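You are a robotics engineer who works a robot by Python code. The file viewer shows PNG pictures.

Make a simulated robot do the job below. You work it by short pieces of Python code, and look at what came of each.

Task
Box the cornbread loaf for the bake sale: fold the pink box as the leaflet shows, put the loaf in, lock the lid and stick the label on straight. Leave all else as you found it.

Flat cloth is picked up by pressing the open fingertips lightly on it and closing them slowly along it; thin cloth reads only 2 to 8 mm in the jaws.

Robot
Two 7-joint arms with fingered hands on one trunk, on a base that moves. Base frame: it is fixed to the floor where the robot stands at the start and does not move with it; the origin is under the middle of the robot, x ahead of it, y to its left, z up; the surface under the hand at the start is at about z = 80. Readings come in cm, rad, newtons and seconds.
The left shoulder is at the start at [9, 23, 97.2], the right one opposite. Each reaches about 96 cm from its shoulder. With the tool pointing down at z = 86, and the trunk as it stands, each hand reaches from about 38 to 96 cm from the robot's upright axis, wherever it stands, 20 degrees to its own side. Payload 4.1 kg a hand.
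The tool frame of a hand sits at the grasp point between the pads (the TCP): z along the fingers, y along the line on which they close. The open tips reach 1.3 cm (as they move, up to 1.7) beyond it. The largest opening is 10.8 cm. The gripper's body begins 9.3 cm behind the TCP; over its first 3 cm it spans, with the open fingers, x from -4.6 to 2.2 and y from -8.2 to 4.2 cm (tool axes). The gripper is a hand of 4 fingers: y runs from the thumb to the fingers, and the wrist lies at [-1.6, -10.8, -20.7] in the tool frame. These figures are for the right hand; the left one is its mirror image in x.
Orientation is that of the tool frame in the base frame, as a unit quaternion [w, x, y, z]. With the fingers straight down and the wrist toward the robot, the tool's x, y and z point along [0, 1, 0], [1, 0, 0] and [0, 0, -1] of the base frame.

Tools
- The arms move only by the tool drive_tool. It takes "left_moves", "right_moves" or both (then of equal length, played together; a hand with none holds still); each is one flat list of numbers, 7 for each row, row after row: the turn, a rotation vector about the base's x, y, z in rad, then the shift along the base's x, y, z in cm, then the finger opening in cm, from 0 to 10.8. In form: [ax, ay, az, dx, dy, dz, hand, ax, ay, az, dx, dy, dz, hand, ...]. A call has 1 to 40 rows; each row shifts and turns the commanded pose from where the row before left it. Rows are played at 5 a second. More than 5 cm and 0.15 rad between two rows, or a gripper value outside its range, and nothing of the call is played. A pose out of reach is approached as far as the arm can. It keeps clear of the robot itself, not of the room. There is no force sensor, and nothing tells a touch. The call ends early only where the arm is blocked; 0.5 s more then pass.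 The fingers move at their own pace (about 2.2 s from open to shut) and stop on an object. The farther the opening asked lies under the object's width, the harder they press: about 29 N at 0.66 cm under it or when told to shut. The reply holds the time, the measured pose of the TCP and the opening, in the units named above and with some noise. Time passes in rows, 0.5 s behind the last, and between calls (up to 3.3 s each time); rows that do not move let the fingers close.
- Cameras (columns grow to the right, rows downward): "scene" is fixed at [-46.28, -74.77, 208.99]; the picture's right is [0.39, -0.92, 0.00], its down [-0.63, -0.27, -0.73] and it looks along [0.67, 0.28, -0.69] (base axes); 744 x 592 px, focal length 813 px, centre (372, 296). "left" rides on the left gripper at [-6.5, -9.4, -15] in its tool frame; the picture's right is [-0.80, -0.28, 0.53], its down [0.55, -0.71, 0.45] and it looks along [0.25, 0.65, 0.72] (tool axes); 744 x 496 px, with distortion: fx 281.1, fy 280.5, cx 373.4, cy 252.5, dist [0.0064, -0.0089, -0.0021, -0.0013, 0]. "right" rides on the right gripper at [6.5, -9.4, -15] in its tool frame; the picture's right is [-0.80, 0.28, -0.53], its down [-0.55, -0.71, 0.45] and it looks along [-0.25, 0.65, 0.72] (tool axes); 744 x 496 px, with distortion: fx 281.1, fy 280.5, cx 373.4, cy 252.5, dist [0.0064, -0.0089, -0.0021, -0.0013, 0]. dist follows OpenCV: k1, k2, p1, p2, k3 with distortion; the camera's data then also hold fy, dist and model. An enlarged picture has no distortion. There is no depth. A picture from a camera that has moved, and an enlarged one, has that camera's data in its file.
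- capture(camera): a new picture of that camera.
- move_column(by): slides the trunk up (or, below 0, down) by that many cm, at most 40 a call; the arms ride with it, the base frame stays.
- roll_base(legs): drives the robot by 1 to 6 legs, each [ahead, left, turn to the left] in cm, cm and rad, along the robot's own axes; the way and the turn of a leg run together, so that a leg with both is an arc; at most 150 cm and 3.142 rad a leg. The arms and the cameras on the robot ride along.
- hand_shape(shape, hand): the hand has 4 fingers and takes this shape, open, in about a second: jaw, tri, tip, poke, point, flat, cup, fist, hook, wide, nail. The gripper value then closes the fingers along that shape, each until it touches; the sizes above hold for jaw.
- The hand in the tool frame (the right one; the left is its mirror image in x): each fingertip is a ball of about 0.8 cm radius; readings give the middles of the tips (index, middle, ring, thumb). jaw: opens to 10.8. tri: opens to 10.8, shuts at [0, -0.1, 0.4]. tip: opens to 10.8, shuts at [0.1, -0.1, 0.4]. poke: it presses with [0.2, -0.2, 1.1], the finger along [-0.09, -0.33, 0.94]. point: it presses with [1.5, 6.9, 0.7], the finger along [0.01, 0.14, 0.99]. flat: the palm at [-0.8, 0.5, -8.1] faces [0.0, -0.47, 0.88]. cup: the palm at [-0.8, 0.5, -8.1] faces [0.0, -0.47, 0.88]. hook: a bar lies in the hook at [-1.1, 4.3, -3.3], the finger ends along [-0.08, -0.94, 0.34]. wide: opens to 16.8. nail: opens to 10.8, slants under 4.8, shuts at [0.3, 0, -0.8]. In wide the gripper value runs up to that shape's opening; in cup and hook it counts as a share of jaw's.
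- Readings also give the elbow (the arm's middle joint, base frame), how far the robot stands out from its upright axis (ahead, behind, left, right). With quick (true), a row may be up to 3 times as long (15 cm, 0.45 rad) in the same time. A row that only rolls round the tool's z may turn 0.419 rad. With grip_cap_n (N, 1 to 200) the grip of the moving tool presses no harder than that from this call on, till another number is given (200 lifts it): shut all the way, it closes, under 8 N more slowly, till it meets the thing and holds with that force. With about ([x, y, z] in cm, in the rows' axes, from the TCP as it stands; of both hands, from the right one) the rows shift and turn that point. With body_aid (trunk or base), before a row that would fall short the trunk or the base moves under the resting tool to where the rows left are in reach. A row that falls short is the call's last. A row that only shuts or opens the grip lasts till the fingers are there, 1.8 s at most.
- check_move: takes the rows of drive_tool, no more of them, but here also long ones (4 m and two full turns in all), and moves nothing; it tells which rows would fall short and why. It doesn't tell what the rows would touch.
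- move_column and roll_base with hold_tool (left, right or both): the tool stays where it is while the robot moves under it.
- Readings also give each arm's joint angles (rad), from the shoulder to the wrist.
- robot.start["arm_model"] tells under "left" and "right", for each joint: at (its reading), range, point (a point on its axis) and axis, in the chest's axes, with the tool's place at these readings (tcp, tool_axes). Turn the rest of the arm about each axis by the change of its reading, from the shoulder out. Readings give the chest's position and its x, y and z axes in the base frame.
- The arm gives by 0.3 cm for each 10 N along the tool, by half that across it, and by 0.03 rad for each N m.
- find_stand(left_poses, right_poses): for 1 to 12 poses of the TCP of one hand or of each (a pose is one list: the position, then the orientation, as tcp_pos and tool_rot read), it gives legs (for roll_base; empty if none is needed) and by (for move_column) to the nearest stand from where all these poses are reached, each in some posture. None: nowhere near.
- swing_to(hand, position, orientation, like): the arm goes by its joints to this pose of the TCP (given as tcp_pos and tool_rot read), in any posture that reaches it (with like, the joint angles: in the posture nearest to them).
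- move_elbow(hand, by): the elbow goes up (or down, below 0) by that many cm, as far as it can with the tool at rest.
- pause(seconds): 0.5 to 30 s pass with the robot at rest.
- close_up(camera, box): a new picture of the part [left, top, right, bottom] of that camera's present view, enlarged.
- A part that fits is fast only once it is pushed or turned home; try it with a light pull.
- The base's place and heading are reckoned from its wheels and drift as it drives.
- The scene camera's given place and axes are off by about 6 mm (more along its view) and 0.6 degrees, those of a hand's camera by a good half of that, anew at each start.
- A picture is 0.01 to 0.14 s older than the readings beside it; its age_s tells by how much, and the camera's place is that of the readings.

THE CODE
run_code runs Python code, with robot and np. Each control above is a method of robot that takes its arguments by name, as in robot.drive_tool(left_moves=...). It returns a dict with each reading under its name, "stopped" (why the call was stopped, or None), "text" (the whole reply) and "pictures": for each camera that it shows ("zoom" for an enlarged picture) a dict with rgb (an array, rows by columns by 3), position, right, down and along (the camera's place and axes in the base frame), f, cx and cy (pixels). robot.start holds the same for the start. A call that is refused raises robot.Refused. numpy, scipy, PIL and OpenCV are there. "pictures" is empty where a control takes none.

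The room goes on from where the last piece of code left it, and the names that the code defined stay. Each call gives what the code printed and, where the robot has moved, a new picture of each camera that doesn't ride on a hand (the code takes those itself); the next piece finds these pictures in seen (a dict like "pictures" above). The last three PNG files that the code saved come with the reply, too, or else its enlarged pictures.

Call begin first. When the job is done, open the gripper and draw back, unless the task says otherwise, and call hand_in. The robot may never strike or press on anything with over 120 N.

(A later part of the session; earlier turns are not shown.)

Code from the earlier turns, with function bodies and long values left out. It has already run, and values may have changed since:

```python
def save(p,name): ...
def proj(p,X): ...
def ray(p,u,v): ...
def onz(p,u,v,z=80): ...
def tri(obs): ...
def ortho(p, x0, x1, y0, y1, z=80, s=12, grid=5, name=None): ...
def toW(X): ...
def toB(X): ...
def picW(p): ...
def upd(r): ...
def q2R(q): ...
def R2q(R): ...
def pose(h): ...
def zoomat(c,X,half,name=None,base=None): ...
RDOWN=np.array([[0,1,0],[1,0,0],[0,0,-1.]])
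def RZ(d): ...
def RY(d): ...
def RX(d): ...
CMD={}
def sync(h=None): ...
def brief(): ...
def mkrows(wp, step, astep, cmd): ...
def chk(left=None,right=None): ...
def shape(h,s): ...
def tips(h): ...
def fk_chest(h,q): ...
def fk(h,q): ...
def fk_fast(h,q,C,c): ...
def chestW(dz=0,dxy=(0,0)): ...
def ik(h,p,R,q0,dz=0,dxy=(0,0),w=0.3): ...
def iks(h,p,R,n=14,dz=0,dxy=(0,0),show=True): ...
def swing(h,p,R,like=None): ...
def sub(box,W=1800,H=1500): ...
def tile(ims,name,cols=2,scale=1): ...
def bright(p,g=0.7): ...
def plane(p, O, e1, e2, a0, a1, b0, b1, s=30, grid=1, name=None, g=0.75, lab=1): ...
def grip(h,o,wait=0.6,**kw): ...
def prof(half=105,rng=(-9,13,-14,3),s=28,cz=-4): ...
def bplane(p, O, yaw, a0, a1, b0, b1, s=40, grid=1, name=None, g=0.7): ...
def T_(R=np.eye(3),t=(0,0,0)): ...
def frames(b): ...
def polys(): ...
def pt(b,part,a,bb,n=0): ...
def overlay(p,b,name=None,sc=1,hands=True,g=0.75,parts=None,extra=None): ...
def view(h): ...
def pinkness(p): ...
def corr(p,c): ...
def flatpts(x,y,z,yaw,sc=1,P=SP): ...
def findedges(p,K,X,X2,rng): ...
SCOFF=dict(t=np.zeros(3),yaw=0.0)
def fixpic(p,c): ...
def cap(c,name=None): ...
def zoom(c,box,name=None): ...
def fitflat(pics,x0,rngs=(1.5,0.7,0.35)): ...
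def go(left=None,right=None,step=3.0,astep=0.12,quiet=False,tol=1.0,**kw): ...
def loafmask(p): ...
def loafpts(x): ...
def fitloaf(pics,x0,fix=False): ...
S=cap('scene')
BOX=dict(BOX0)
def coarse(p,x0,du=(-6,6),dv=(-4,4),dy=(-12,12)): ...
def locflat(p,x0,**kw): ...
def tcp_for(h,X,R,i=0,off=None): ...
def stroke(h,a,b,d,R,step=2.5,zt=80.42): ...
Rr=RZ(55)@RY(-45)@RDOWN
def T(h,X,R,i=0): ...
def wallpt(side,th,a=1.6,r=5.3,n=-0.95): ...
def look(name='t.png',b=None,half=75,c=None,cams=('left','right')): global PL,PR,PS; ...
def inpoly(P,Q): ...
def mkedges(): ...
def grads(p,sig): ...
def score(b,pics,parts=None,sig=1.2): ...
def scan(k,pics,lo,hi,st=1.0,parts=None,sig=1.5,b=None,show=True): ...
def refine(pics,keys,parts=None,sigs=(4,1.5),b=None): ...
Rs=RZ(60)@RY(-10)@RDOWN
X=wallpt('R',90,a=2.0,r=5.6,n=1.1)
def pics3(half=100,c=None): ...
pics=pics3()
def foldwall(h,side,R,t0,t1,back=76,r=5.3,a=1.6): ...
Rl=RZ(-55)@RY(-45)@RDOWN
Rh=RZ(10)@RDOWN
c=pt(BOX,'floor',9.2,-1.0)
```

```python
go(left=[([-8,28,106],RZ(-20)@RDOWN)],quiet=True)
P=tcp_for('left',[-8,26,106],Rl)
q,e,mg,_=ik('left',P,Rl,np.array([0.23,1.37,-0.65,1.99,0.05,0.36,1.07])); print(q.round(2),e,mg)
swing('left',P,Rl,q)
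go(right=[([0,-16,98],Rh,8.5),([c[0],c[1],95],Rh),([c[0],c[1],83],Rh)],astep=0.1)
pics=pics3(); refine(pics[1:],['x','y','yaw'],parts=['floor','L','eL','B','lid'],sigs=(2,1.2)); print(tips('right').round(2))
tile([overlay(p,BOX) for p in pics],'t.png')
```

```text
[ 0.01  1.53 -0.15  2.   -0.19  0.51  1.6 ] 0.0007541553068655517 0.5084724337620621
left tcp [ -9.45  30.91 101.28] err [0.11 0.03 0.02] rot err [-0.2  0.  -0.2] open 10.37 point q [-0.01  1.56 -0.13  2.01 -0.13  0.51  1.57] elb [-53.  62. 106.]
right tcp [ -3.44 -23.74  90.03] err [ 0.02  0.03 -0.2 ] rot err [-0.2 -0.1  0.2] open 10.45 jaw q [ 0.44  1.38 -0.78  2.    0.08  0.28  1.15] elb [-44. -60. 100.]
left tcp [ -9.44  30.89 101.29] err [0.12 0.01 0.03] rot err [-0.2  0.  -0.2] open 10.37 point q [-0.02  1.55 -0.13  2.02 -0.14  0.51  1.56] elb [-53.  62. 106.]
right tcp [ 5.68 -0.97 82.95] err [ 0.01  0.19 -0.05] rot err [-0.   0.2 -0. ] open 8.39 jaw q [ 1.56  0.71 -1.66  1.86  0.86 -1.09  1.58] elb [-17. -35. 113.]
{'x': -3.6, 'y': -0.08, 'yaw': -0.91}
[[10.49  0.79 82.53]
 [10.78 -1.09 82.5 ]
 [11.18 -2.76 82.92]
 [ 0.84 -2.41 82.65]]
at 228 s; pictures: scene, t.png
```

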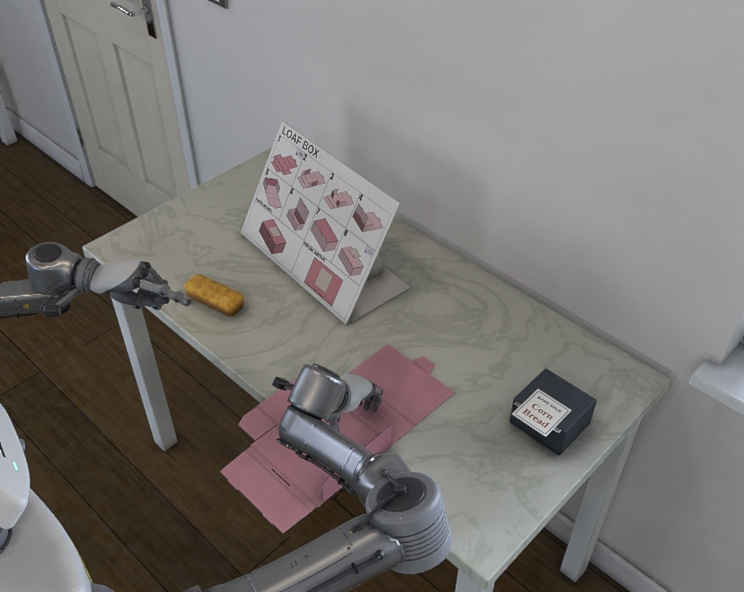

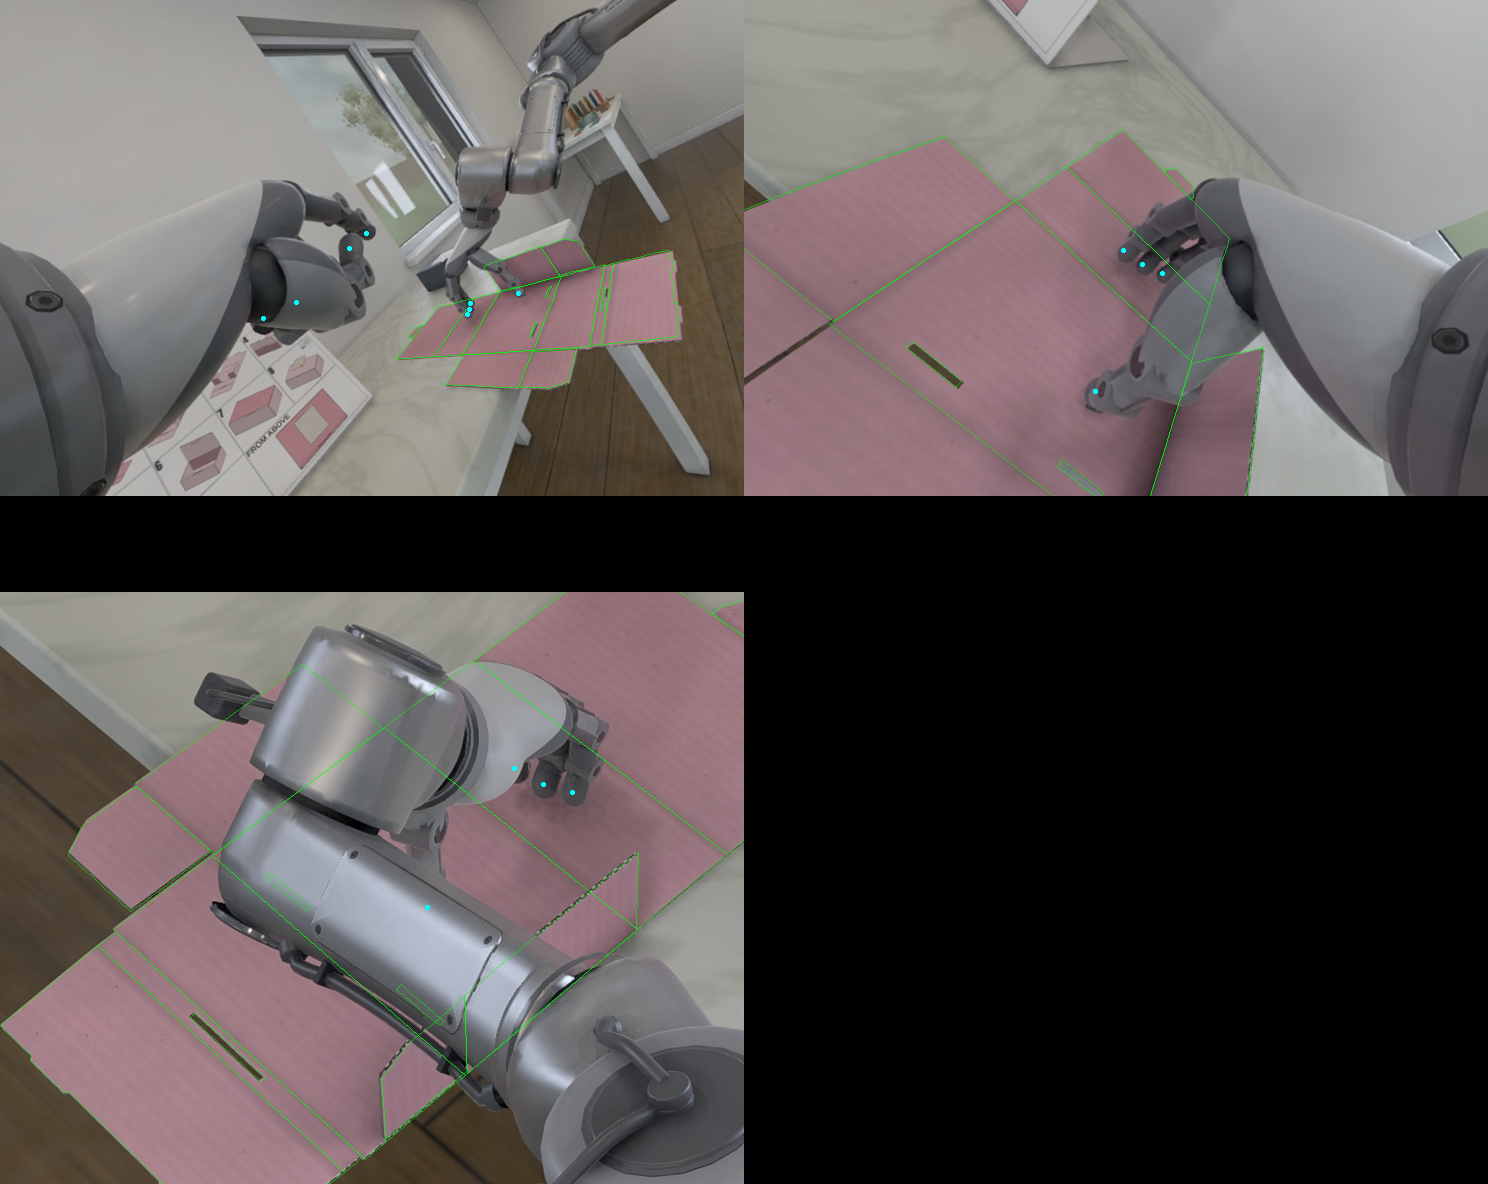

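```python
go(right=([c[0],c[1],81.05],Rh),step=0.5,quiet=True); print(pose('right')[0],tips('right')[:,2].round(2))
X0=wallpt('L',0,a=1.25); print(X0)
go(left=[T('left',[-5,21,90],Rl),T('left',[-4.5,20,82],Rl)],quiet=True)
go(left=[T('left',[-4.3,20,78],Rl),T('left',X0-[0,0,1.2],Rl)],step=1.0,quiet=True); print(tips('left').round(2))
go(left=[T('left',wallpt('L',t,a=1.25),Rl) for t in range(0,46,5)],step=0.6)
pics=pics3(); scan('L',pics,20,70)
tile([overlay(p,BOX) for p in pics],'t.png')
```

```text
[ 5.7922512  -0.90506899 81.35      ] [80.97 81.03 81.37 81.01]
[-2.11506218 14.81503929 79.2       ]
[[-2.02 14.78 77.98]
 [-5.45 24.29 76.98]
 [-4.44 25.71 77.25]
 [-4.27 18.75 77.69]]
left tcp [-3.61 18.77 78.45] err [ 0.08 -0.04 -0.04] rot err [-0.1  0.1  0.1] open 0.01 point q [ 0.29  1.02 -0.7   1.8  -0.41  0.32  1.32] elb [-44.  55.  88.]
right tcp [ 5.79 -0.98 81.43] err [0.12 0.18 0.38] rot err [-0.1 -0.6 -0.2] open 8.41 jaw q [ 1.54  0.7  -1.69  1.85  0.81 -1.07  1.61] elb [-17. -35. 112.]
L 49.0 peak/median 1.22
at 237 s; pictures: scene, t.png
```

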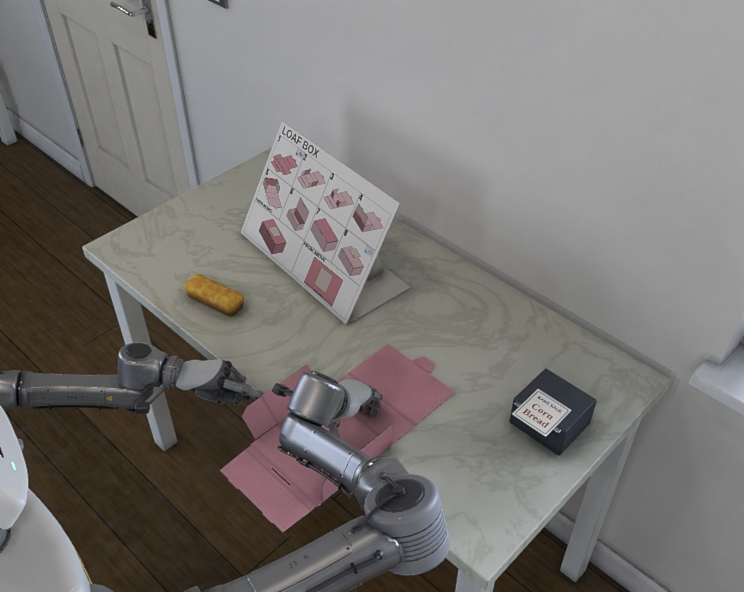

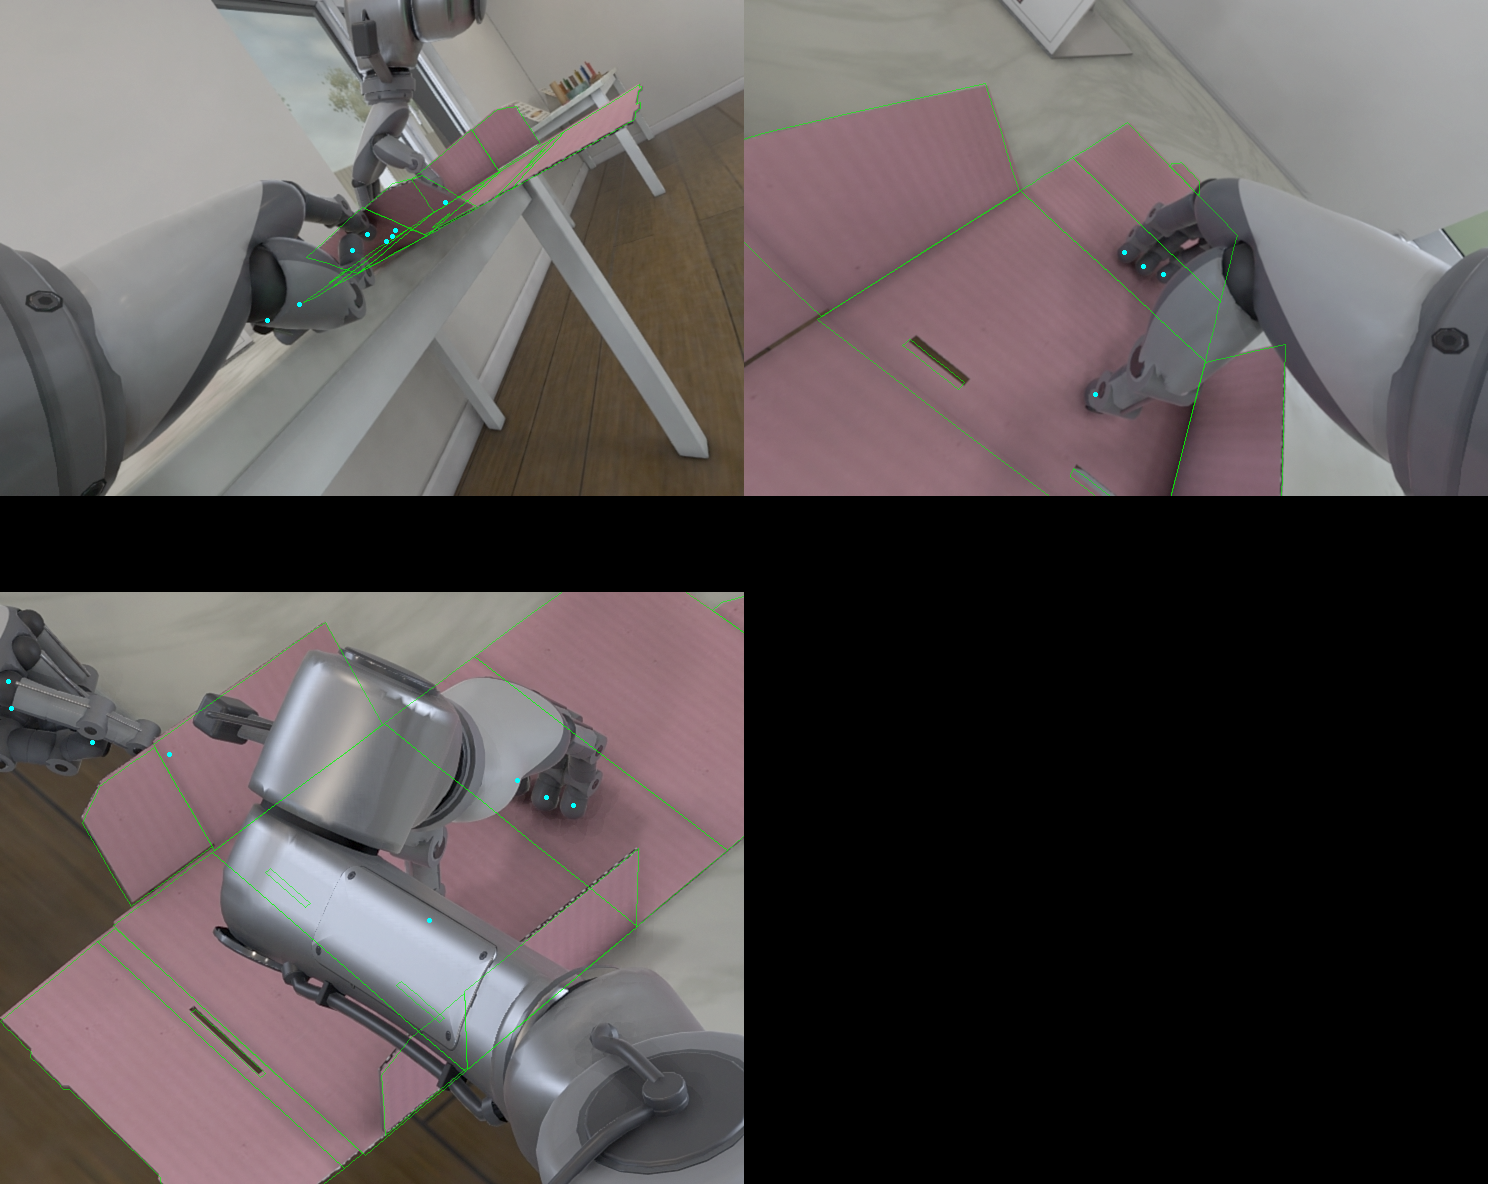

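```python
foldwall('left','L',Rl,50,130,back=72)
pics=pics3(); tile([overlay(p,BOX) for p in pics],'t.png')
```

```text
L 130.0 peak/median 1.23
L 90.5 peak/median 1.41
at 244 s; pictures: scene, t.png
```

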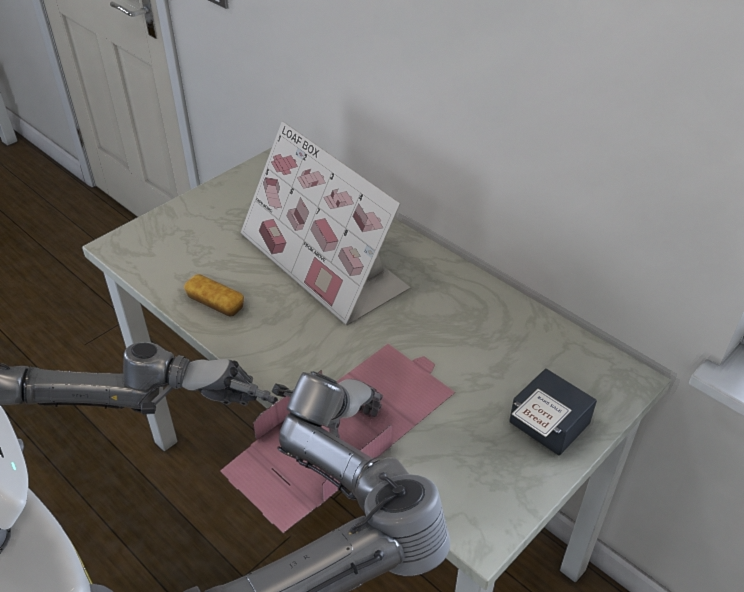

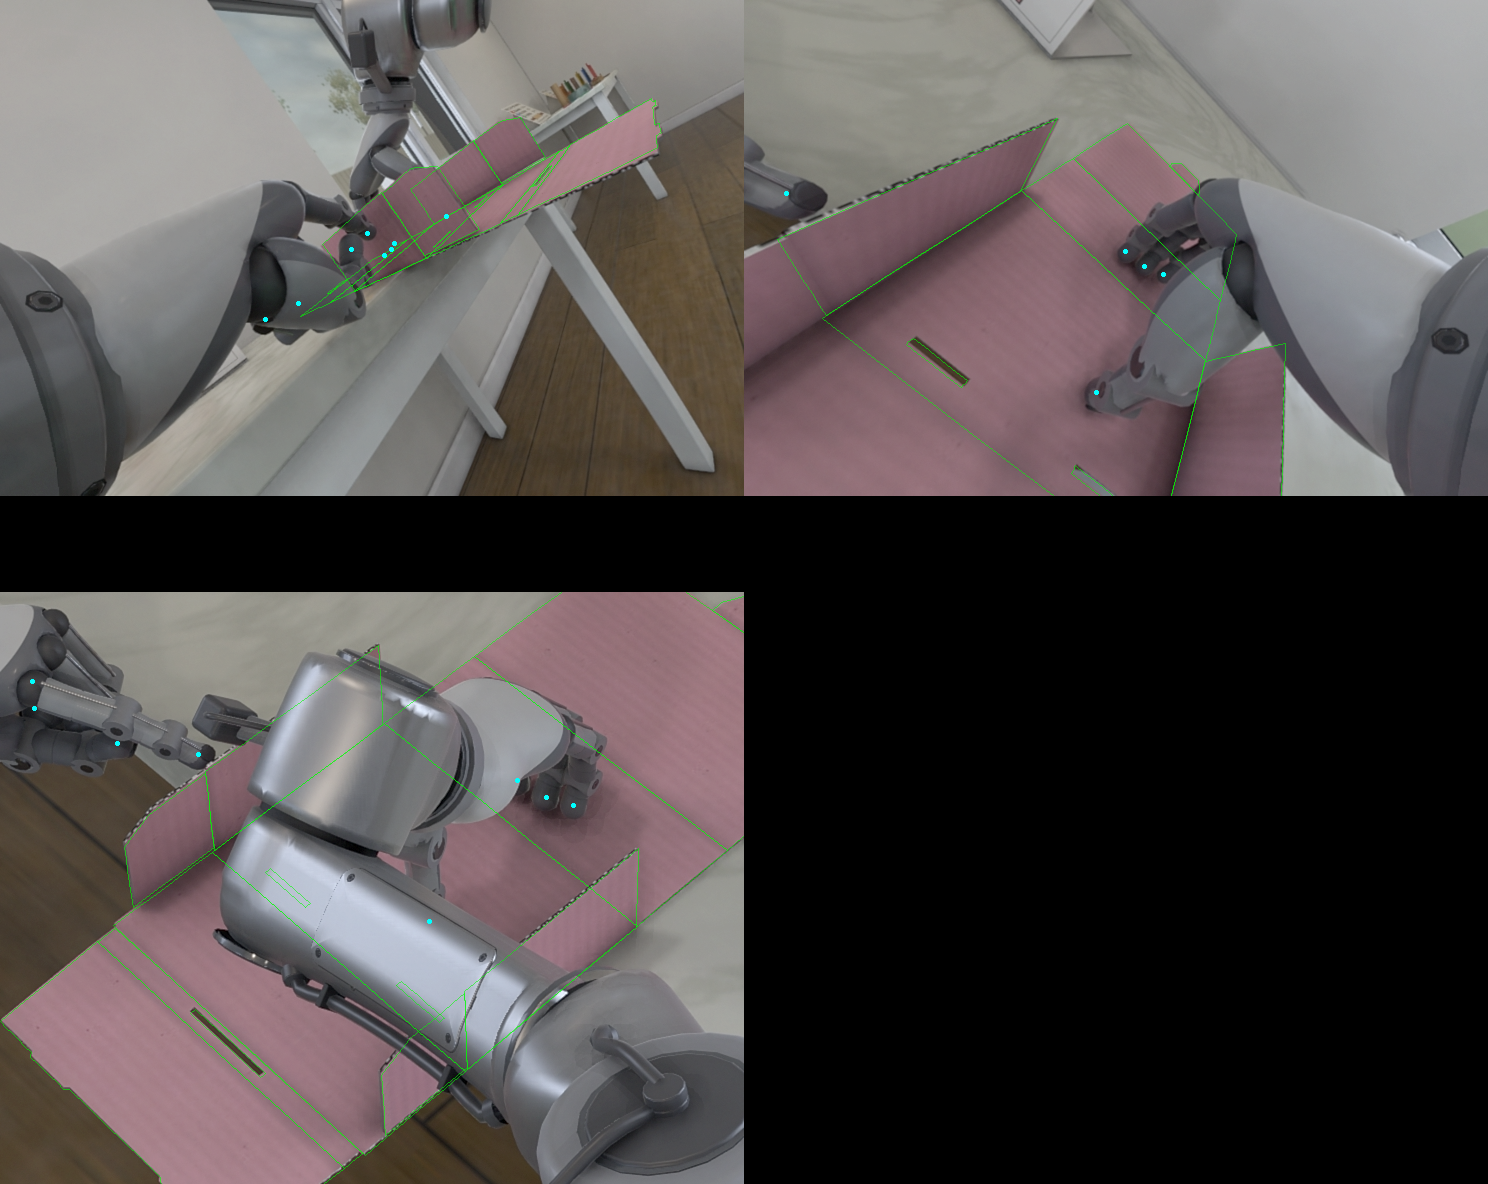

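```python
def hold(h,a,b,yaw,z=81.05,lift=2.0,o=None):
    Rh=RZ(yaw)@RDOWN; c=pt(BOX,'floor',a,b)
    cur=CMD[h][0].copy(); cur[2]=max(cur[2],z+lift)
    go(**{h:[(cur,None)]},step=1,quiet=True)
    go(**{h:[([c[0],c[1],cur[2]],Rh,o),([c[0],c[1],z+1.2],Rh)]},step=2,quiet=True)
    go(**{h:[([c[0],c[1],z],Rh)]},step=0.4,quiet=True); print(h,'hold',(pose(h)[0]-CMD[h][0]).round(2),tips(h).round(1).tolist())
def earpt(side,th,r=4.4,h=1.5,n=-0.95,wall=90):
    b=dict(BOX); b['e'+side]=th; b[side]=wall; return pt(b,'e'+side,-r,h if side=='L' else -h,n)
go(left=[T('left',[-4,16,87],Rl)],quiet=True)
hold('right',9.5,-2.0,40)
Re=RZ(-8)@RY(-20)@RDOWN
print(earpt('L',0).round(2),earpt('L',90).round(2),earpt('L',135).round(2))
chk(left=[T('left',[-8,16,87],Re),T('left',earpt('L',-15),Re),T('left',earpt('L',90),Re),T('left',earpt('L',135),Re)])
go(left=[T('left',[-8,16,87],Re),T('left',earpt('L',-20),Re)],step=1.5,astep=0.1)
pics=pics3(); refine(pics,['x','y','yaw'],parts=['floor','L','eL','R','eR','B','lid'],sigs=(2,1.2))
tile([overlay(p,BOX) for p in pics],'t.png')
```

```text
right hold [0.09 0.32 0.35] [[9.2, 1.9, 81.1], [10.4, 0.6, 81.1], [11.6, -0.7, 81.4], [2.5, -5.6, 81.1]]
[-7.68 10.55 81.65] [-4.32  5.15 81.65] [-0.92  5.71 81.65]
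left hand would fall short: row 1, 2, 3, 4 (row 1: joint 4, 7 at its end (1 is at the shoulder); short by 1.2 cm and 0.105 rad; another posture of the arm reaches the last pose; with body_aid the robot looks for a place from which the rows are in reach)
left fingertips at the last pose, as now bent (base frame): [[37.4, -24.1, 81.7], [30.5, -17.4, 84.8], [30.9, -15.8, 85.4], [33.9, -21.7, 83.2]]
NOTE ['left hand out of reach, approached as far as the arm can: row 10 (row 10: joint 4, 7 at its end (1 is at the shoulder); short by 1.1 cm and 0.087 rad)']
STOPPED/SHORT None 6.7
left tcp [-12.95  18.56  84.55] err [0.27 4.23 5.19] rot err [-1.7 -2.  -4.4] open 0.02 point q [ 0.16  0.11  0.27  2.52 -2.7   1.67  3.02] elb [-46.  28.  71.]
right tcp [ 5.99 -1.94 81.41] err [0.12 0.29 0.36] rot err [ 0.3 -0.7 -0.1] open 8.32 jaw q [ 1.54  0.8  -1.72  1.82  0.97 -0.66  1.01] elb [-18. -39. 113.]
{'x': -3.45, 'y': 0.03, 'yaw': -1.03}
at 253 s; pictures: scene, t.png
```

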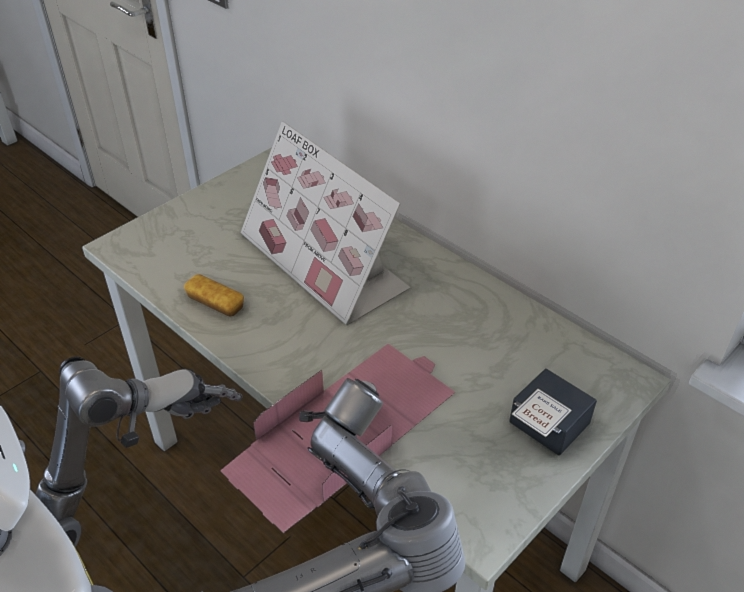

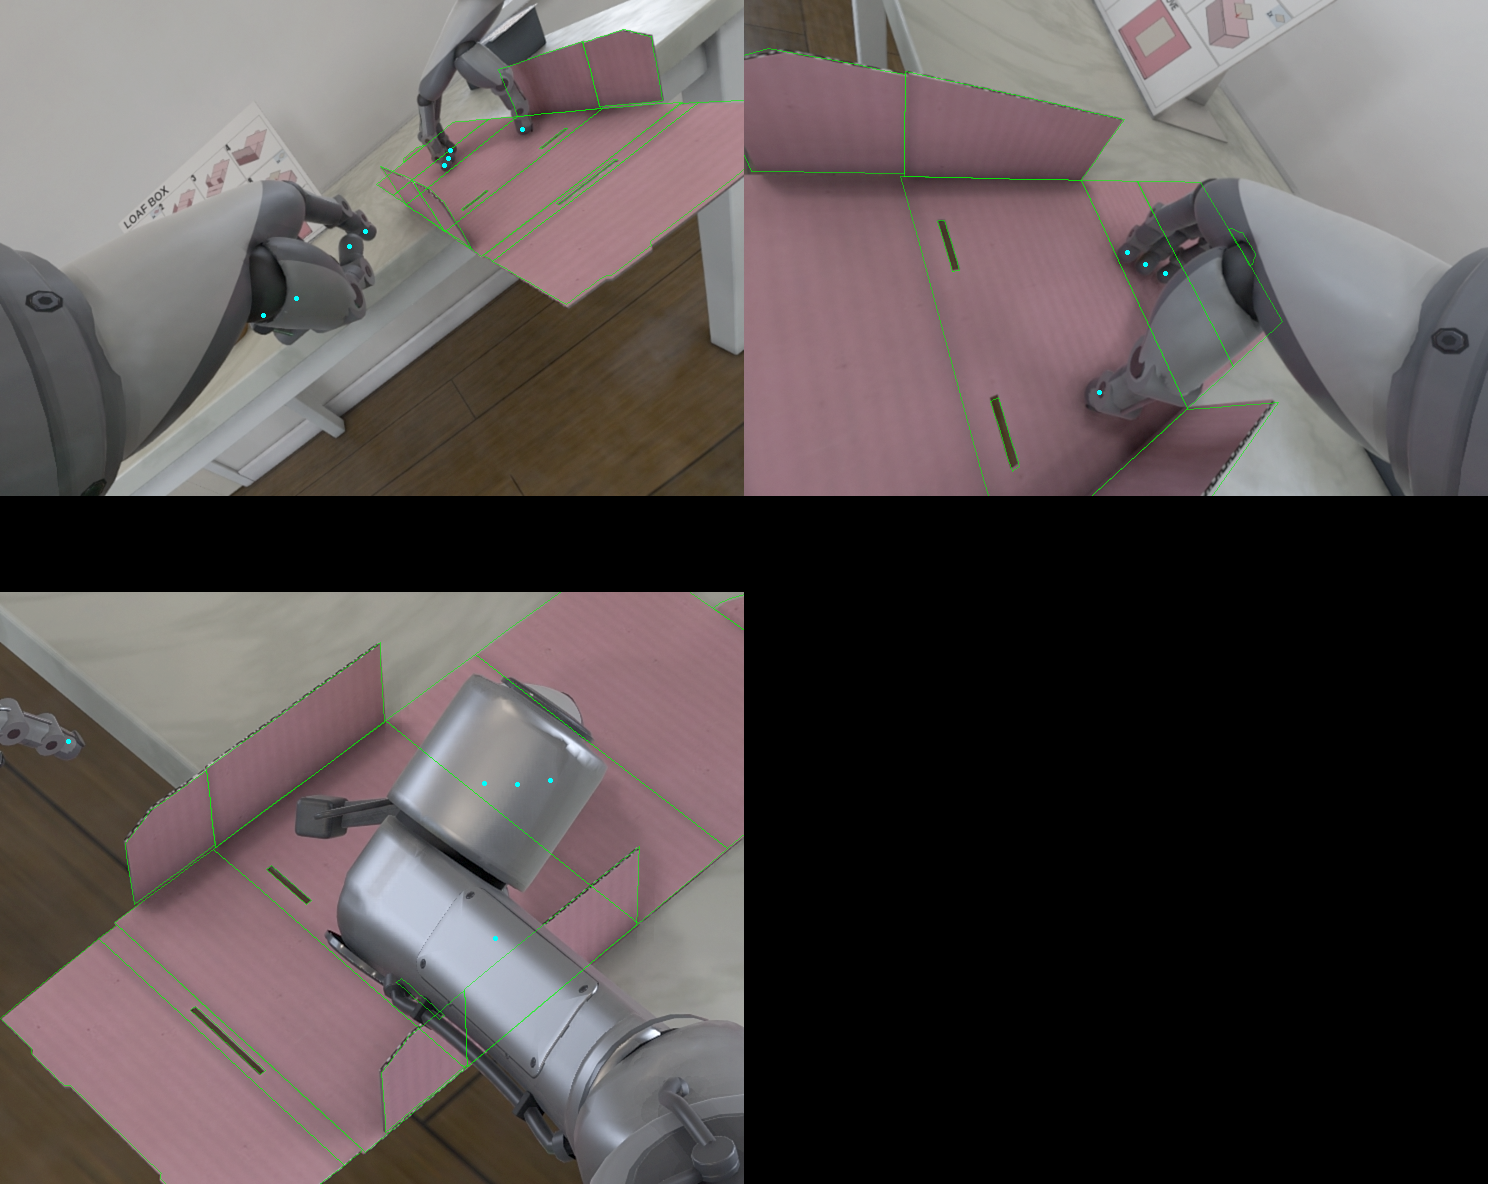

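```python
for dxy,dz in(((-10,0),0),((-10,0),8)):
  for X in(earpt('L',0),earpt('L',135)):
    print(dxy,dz,X.round(1)); iks('left',tcp_for('left',X,Re),Re,n=12,dz=dz,dxy=dxy)
```

```text
(-10, 0) 0 [-7.5 10.7 81.6]
left [ 0.38  0.48 -0.67  2.25 -0.05 -1.45  0.81] margin 0.27 elbow [-48.  39.  76.] wrist [-31.  17.  95.]
left [ 0.97  1.   -1.46  2.28  0.03 -1.31  1.66] margin 0.23 elbow [-38.  50.  98.] wrist [-31.  17.  95.]
left [ 1.22  1.02 -1.34  2.2  -2.76  1.26 -1.59] margin 0.10 elbow [-35.  48. 106.] wrist [-31.  17.  95.]
(-10, 0) 0 [-0.8  5.8 81.6]
left [ 0.71  0.62 -0.96  2.03  0.05 -1.36  1.16] margin 0.48 elbow [-39.  41.  85.] wrist [-24.  12.  95.]
left [ 1.14  0.86 -1.53  2.06  0.13 -1.23  1.7 ] margin 0.45 elbow [-33.  44. 100.] wrist [-24.  12.  95.]
left [ 1.45  0.86 -1.55  1.94 -2.69  1.13 -1.49] margin 0.17 elbow [-30.  41. 110.] wrist [-24.  12.  95.]
(-10, 0) 8 [-7.5 10.7 81.6]
left [ 0.28  0.49 -0.74  2.1  -0.17 -1.23  0.87] margin 0.41 elbow [-52.  39.  83.] wrist [-31.  17.  95.]
left [ 0.57  0.8  -1.15  2.12 -0.15 -1.22  1.38] margin 0.39 elbow [-45.  48.  93.] wrist [-31.  17.  95.]
(-10, 0) 8 [-0.8  5.8 81.6]
left [ 0.52  0.49 -0.89  1.88 -0.11 -1.19  1.05] margin 0.63 elbow [-44.  38.  86.] wrist [-24.  12.  95.]
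left [ 0.8   0.72 -1.29  1.9  -0.05 -1.18  1.49] margin 0.61 elbow [-37.  43.  96.] wrist [-24.  12.  95.]
left [ 1.32  0.78 -1.6   1.86 -2.86  1.11 -1.42] margin 0.00 elbow [-29.  40. 113.] wrist [-24.  12.  95.]
at 253 s; pictures: none, as the robot has not moved
```

```python
go(right=(CMD['right'][0]+[0,0,3],None),step=1,quiet=True)
r=upd(robot.move_column(by=6,hold_tool='right')); print(r['stopped'])
r=upd(robot.roll_base(legs=[[-10,0,0]],hold_tool='right')); print(r['stopped']); sync(); brief()
go(left=(CMD['left'][0]+[8,8,10],None))
P=tcp_for('left',[-8,26,100],Re)
q,e,mg,_=ik('left',P,Re,np.array([0.8,1.0,-1.3,2.2,0,-1.25,1.5])); print(q.round(2),e,mg,P)
```

```text
None
None
left tcp [-23.3   18.52  90.53] err [0. 0. 0.] rot err [0. 0. 0.] open 0.02 point q [ 0.16  0.11  0.28  2.52 -2.7   1.67  3.02] elb [-57.  29.  76.]
right tcp [ 5.64 -2.12 84.13] err [0. 0. 0.] rot err [0. 0. 0.] open 8.32 jaw q [ 1.56  0.6  -1.78  1.36  1.39 -0.51  0.59] elb [-26. -32. 117.]
left tcp [-15.37  26.9  100.64] err [-0.07  0.37  0.11] rot err [ 0.  -0.  -0.1] open 0.02 point q [ 0.54  0.3   0.52  2.26 -2.54  1.87  3.  ] elb [-43.  34.  84.]
right tcp [ 5.65 -2.08 84.13] err [0.01 0.04 0.  ] rot err [0. 0. 0.] open 8.32 jaw q [ 1.56  0.6  -1.78  1.36  1.38 -0.51  0.59] elb [-26. -31. 117.]
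[ 0.88  1.51 -1.1   2.43  0.39 -0.98  1.45] 0.005109271675419063 0.08311874171758626 [-14.14738407  28.33830674  97.70843053]
at 261 s; pictures: scene
```

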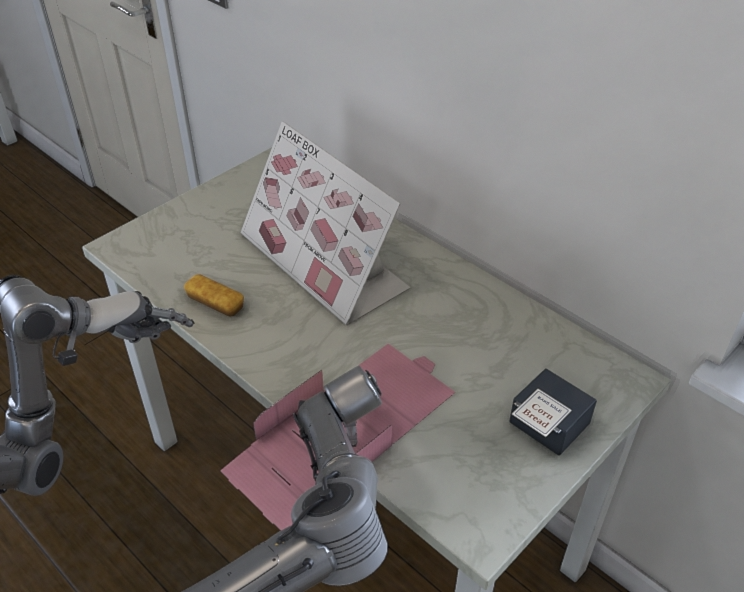

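```python
P=tcp_for('left',[-2,32,103],Re)
q,e,mg,_=ik('left',P,Re,np.array([0.8,1.0,-1.3,2.2,0,-1.25,1.5])); print(q.round(2),e,mg,P)
swing('left',P,Re,q)
pics=pics3()
bs=[]
for p in pics:
    b=dict(BOX); refine([p],['x','y','yaw'],parts=['floor','L','eL','R','eR','B','lid','inn'],sigs=(3,1.2),b=b); bs.append(b)
tile([overlay(p,b) for p,b in zip(pics,bs)],'t.png')
```

```text
[ 0.75  1.48 -0.79  2.22  0.66 -0.88  1.12] 0.0019460108402719679 0.2952343797541386 [ -8.14738407  34.33830674 100.70843053]
left tcp [ -8.09  34.43 100.72] err [0.05 0.09 0.01] rot err [-0.1  0.  -0.3] open 0.02 point q [ 0.74  1.49 -0.77  2.22  0.68 -0.87  1.12] elb [-52.  60. 114.]
right tcp [ 5.63 -2.04 84.01] err [-0.01  0.07 -0.12] rot err [-0.1  0.1  0.1] open 8.32 jaw q [ 1.57  0.6  -1.78  1.36  1.39 -0.52  0.59] elb [-27. -31. 117.]
{'x': -3.16, 'y': -0.06, 'yaw': -1.03}
{'x': -3.26, 'y': 0.19, 'yaw': -1.07}
{'x': -3.48, 'y': 0.04, 'yaw': -1.25}
at 265 s; pictures: scene, t.png
```

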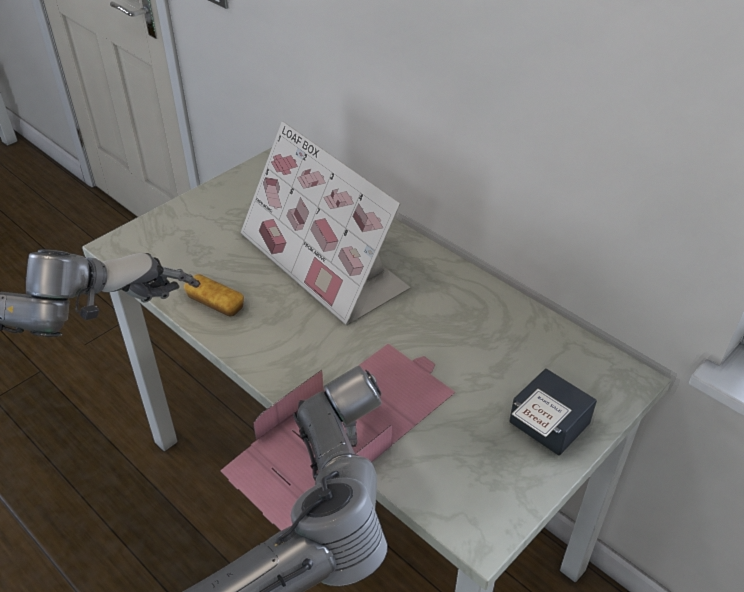

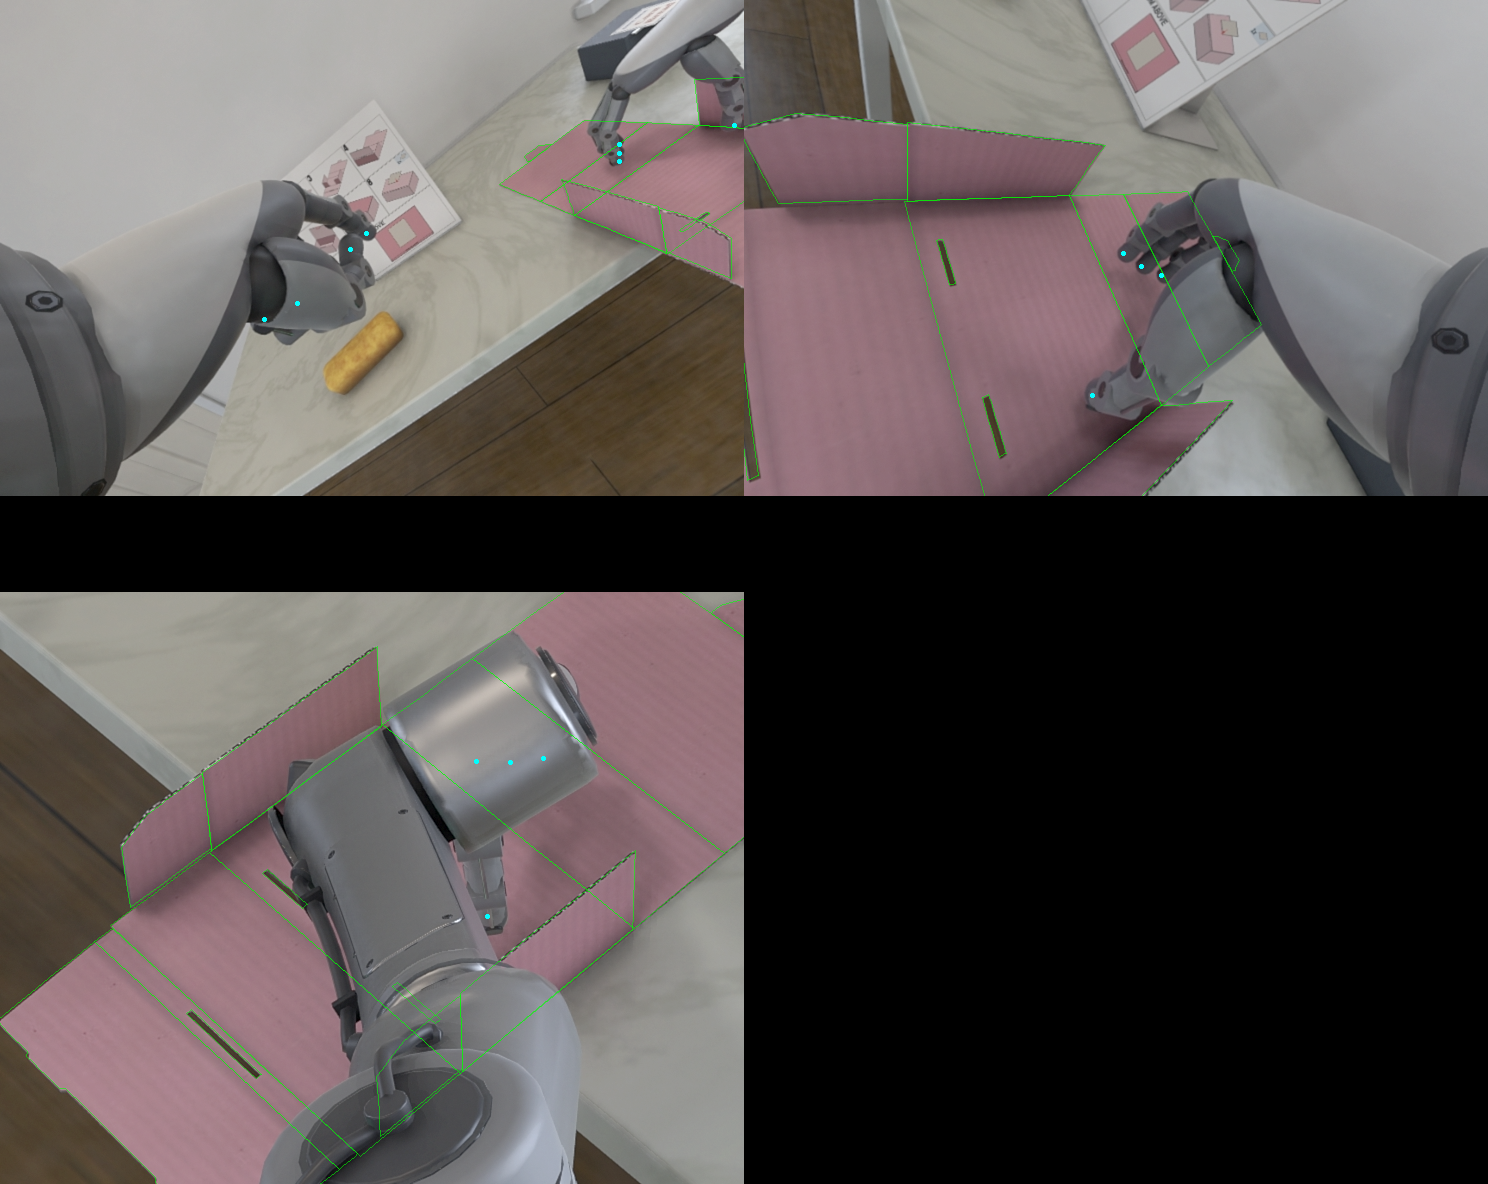

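```python
SCOFF['t']=SCOFF['t']+[0.25,0.03,0]; BOX.update(x=-3.22,y=0.07,yaw=-1.1); S=cap('scene')
def chk(left=None,right=None,show=True):
    wp={}
    if left is not None: wp['left']=left if isinstance(left,list) else [left]
    if right is not None: wp['right']=right if isinstance(right,list) else [right]
    rows,_=mkrows(wp,6,0.3,CMD)
    if len(next(iter(rows.values())))>40: rows,_=mkrows(wp,100,1.0,CMD)
    r=robot.check_move(**{h+'_moves':[float(x) for r_ in rows[h] for x in r_] for h in rows})
    ok=r['text'].startswith('every row')
    if show or not ok: print([l for l in r['text'].split('\n') if 'fingertips' not in l])
    return ok
def sgo(left=None,right=None,**kw):
    if not chk(left,right,False): raise RuntimeError('out of reach')
    if not go(left=left,right=right,**kw): raise RuntimeError('stopped')
hold('right',9.5,-2.0,40)
chk(left=[T('left',[-8,16,88],Re),T('left',earpt('L',-20),Re),T('left',earpt('L',45),Re),T('left',earpt('L',90),Re),T('left',earpt('L',135),Re)])
sgo(left=[T('left',[-8,16,88],Re),T('left',earpt('L',-20),Re)],step=2,astep=0.1)
pics=pics3(); tile([overlay(p,BOX) for p in pics],'t.png')
```

```text
right hold [0.09 0.1  0.26] [[9.6, 1.8, 81.0], [10.7, 0.5, 81.1], [12.0, -0.8, 81.3], [2.9, -5.7, 81.0]]
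['every row is in reach']
left tcp [-12.83  14.52  79.42] err [-0.04  0.02  0.06] rot err [-0.1  0.  -0.3] open 0.02 point q [ 0.56  0.84 -1.08  2.15 -0.09 -1.22  1.32] elb [-45.  48.  92.]
right tcp [ 6.37 -2.09 81.41] err [0.13 0.02 0.36] rot err [ 0.3 -0.7 -0.1] open 8.3 jaw q [ 1.52  0.56 -1.78  1.3   1.36 -0.48  0.57] elb [-26. -31. 115.]
at 273 s; pictures: scene, t.png
```

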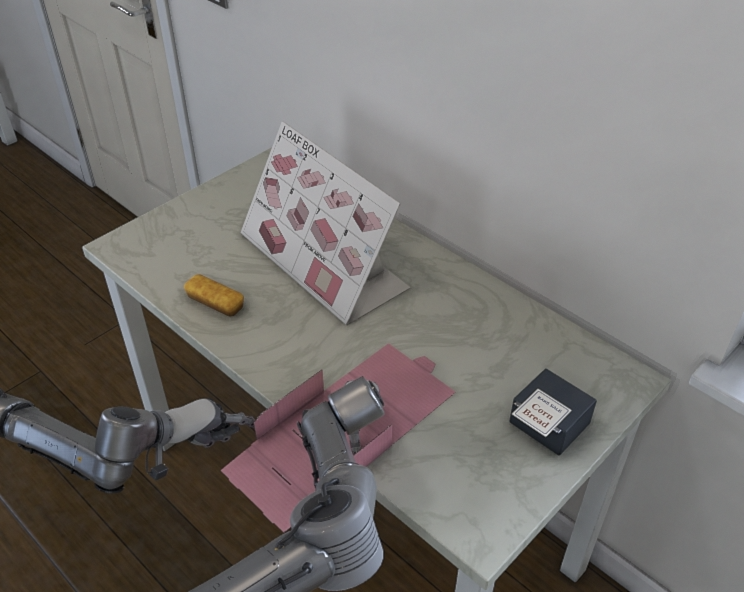

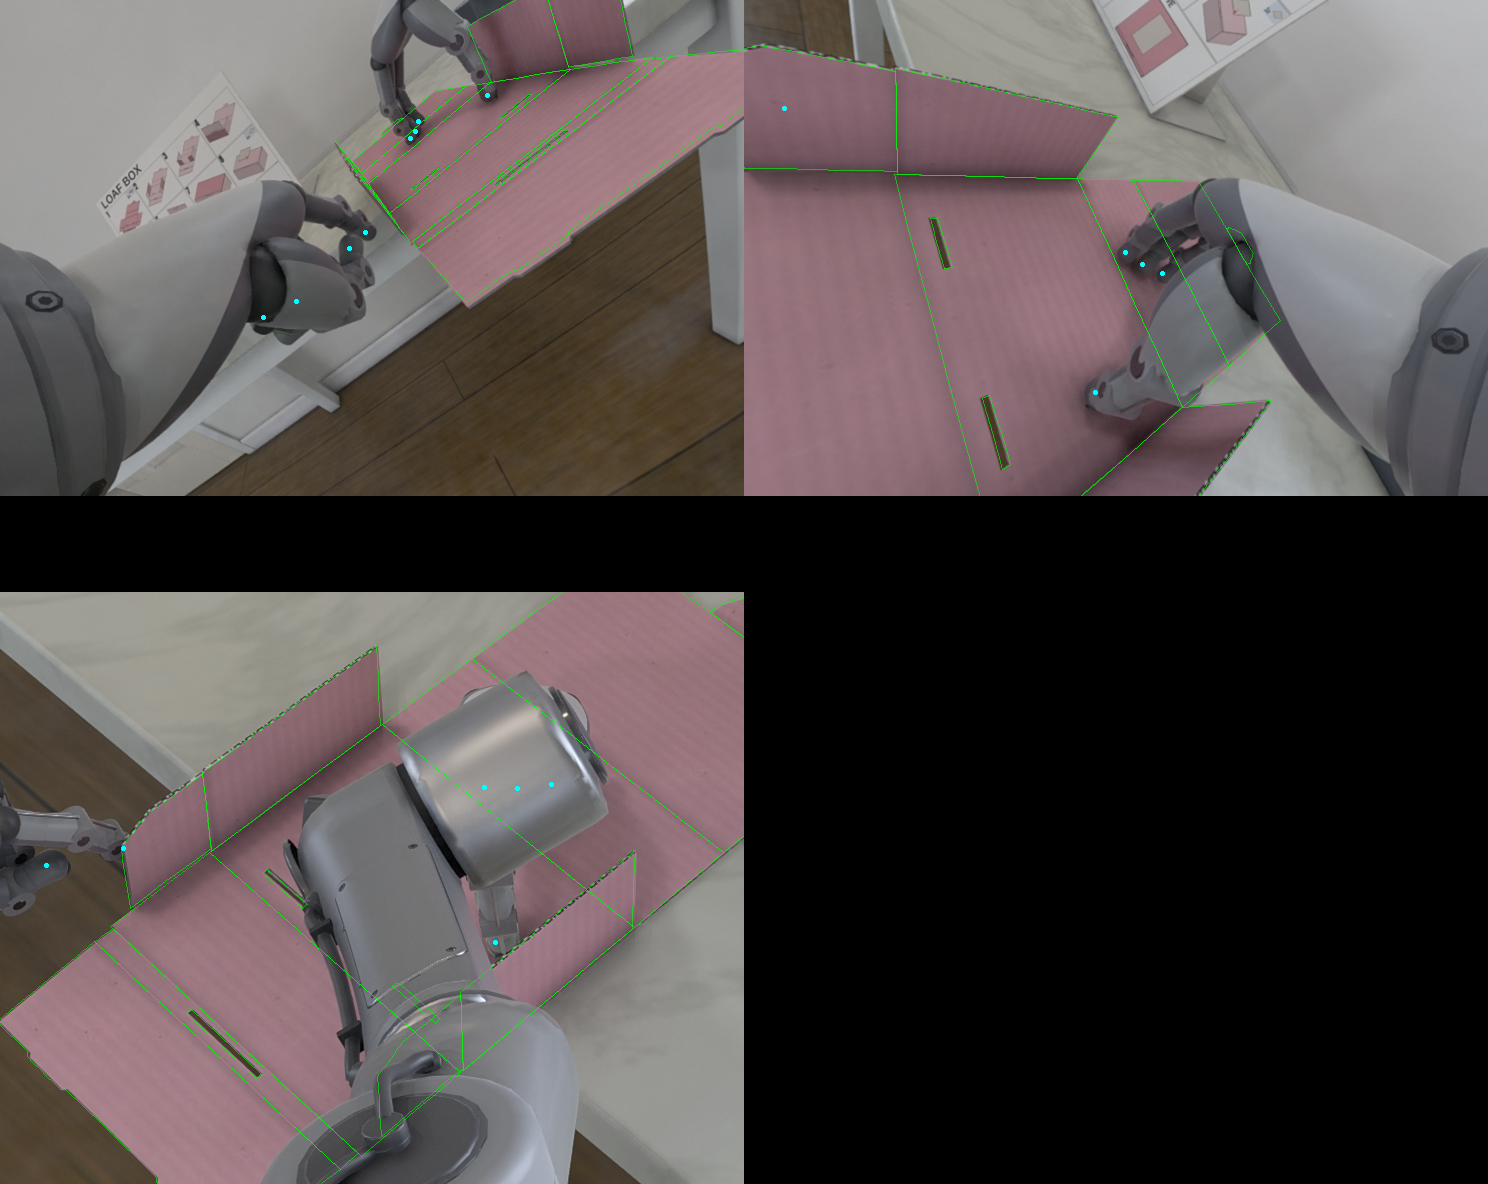

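```python
sgo(left=[T('left',earpt('L',t),Re) for t in range(-12,81,8)],step=0.7,quiet=True)
pics=pics3(); scan('eL',pics,40,100); refine(pics,['L','eL'],parts=['L','eL'],sigs=(2,1.2))
tile([overlay(p,BOX) for p in pics],'t.png')
```

```text
eL 78.0 peak/median 1.37
{'L': 92.67, 'eL': 78.09}
at 276 s; pictures: scene, t.png
```

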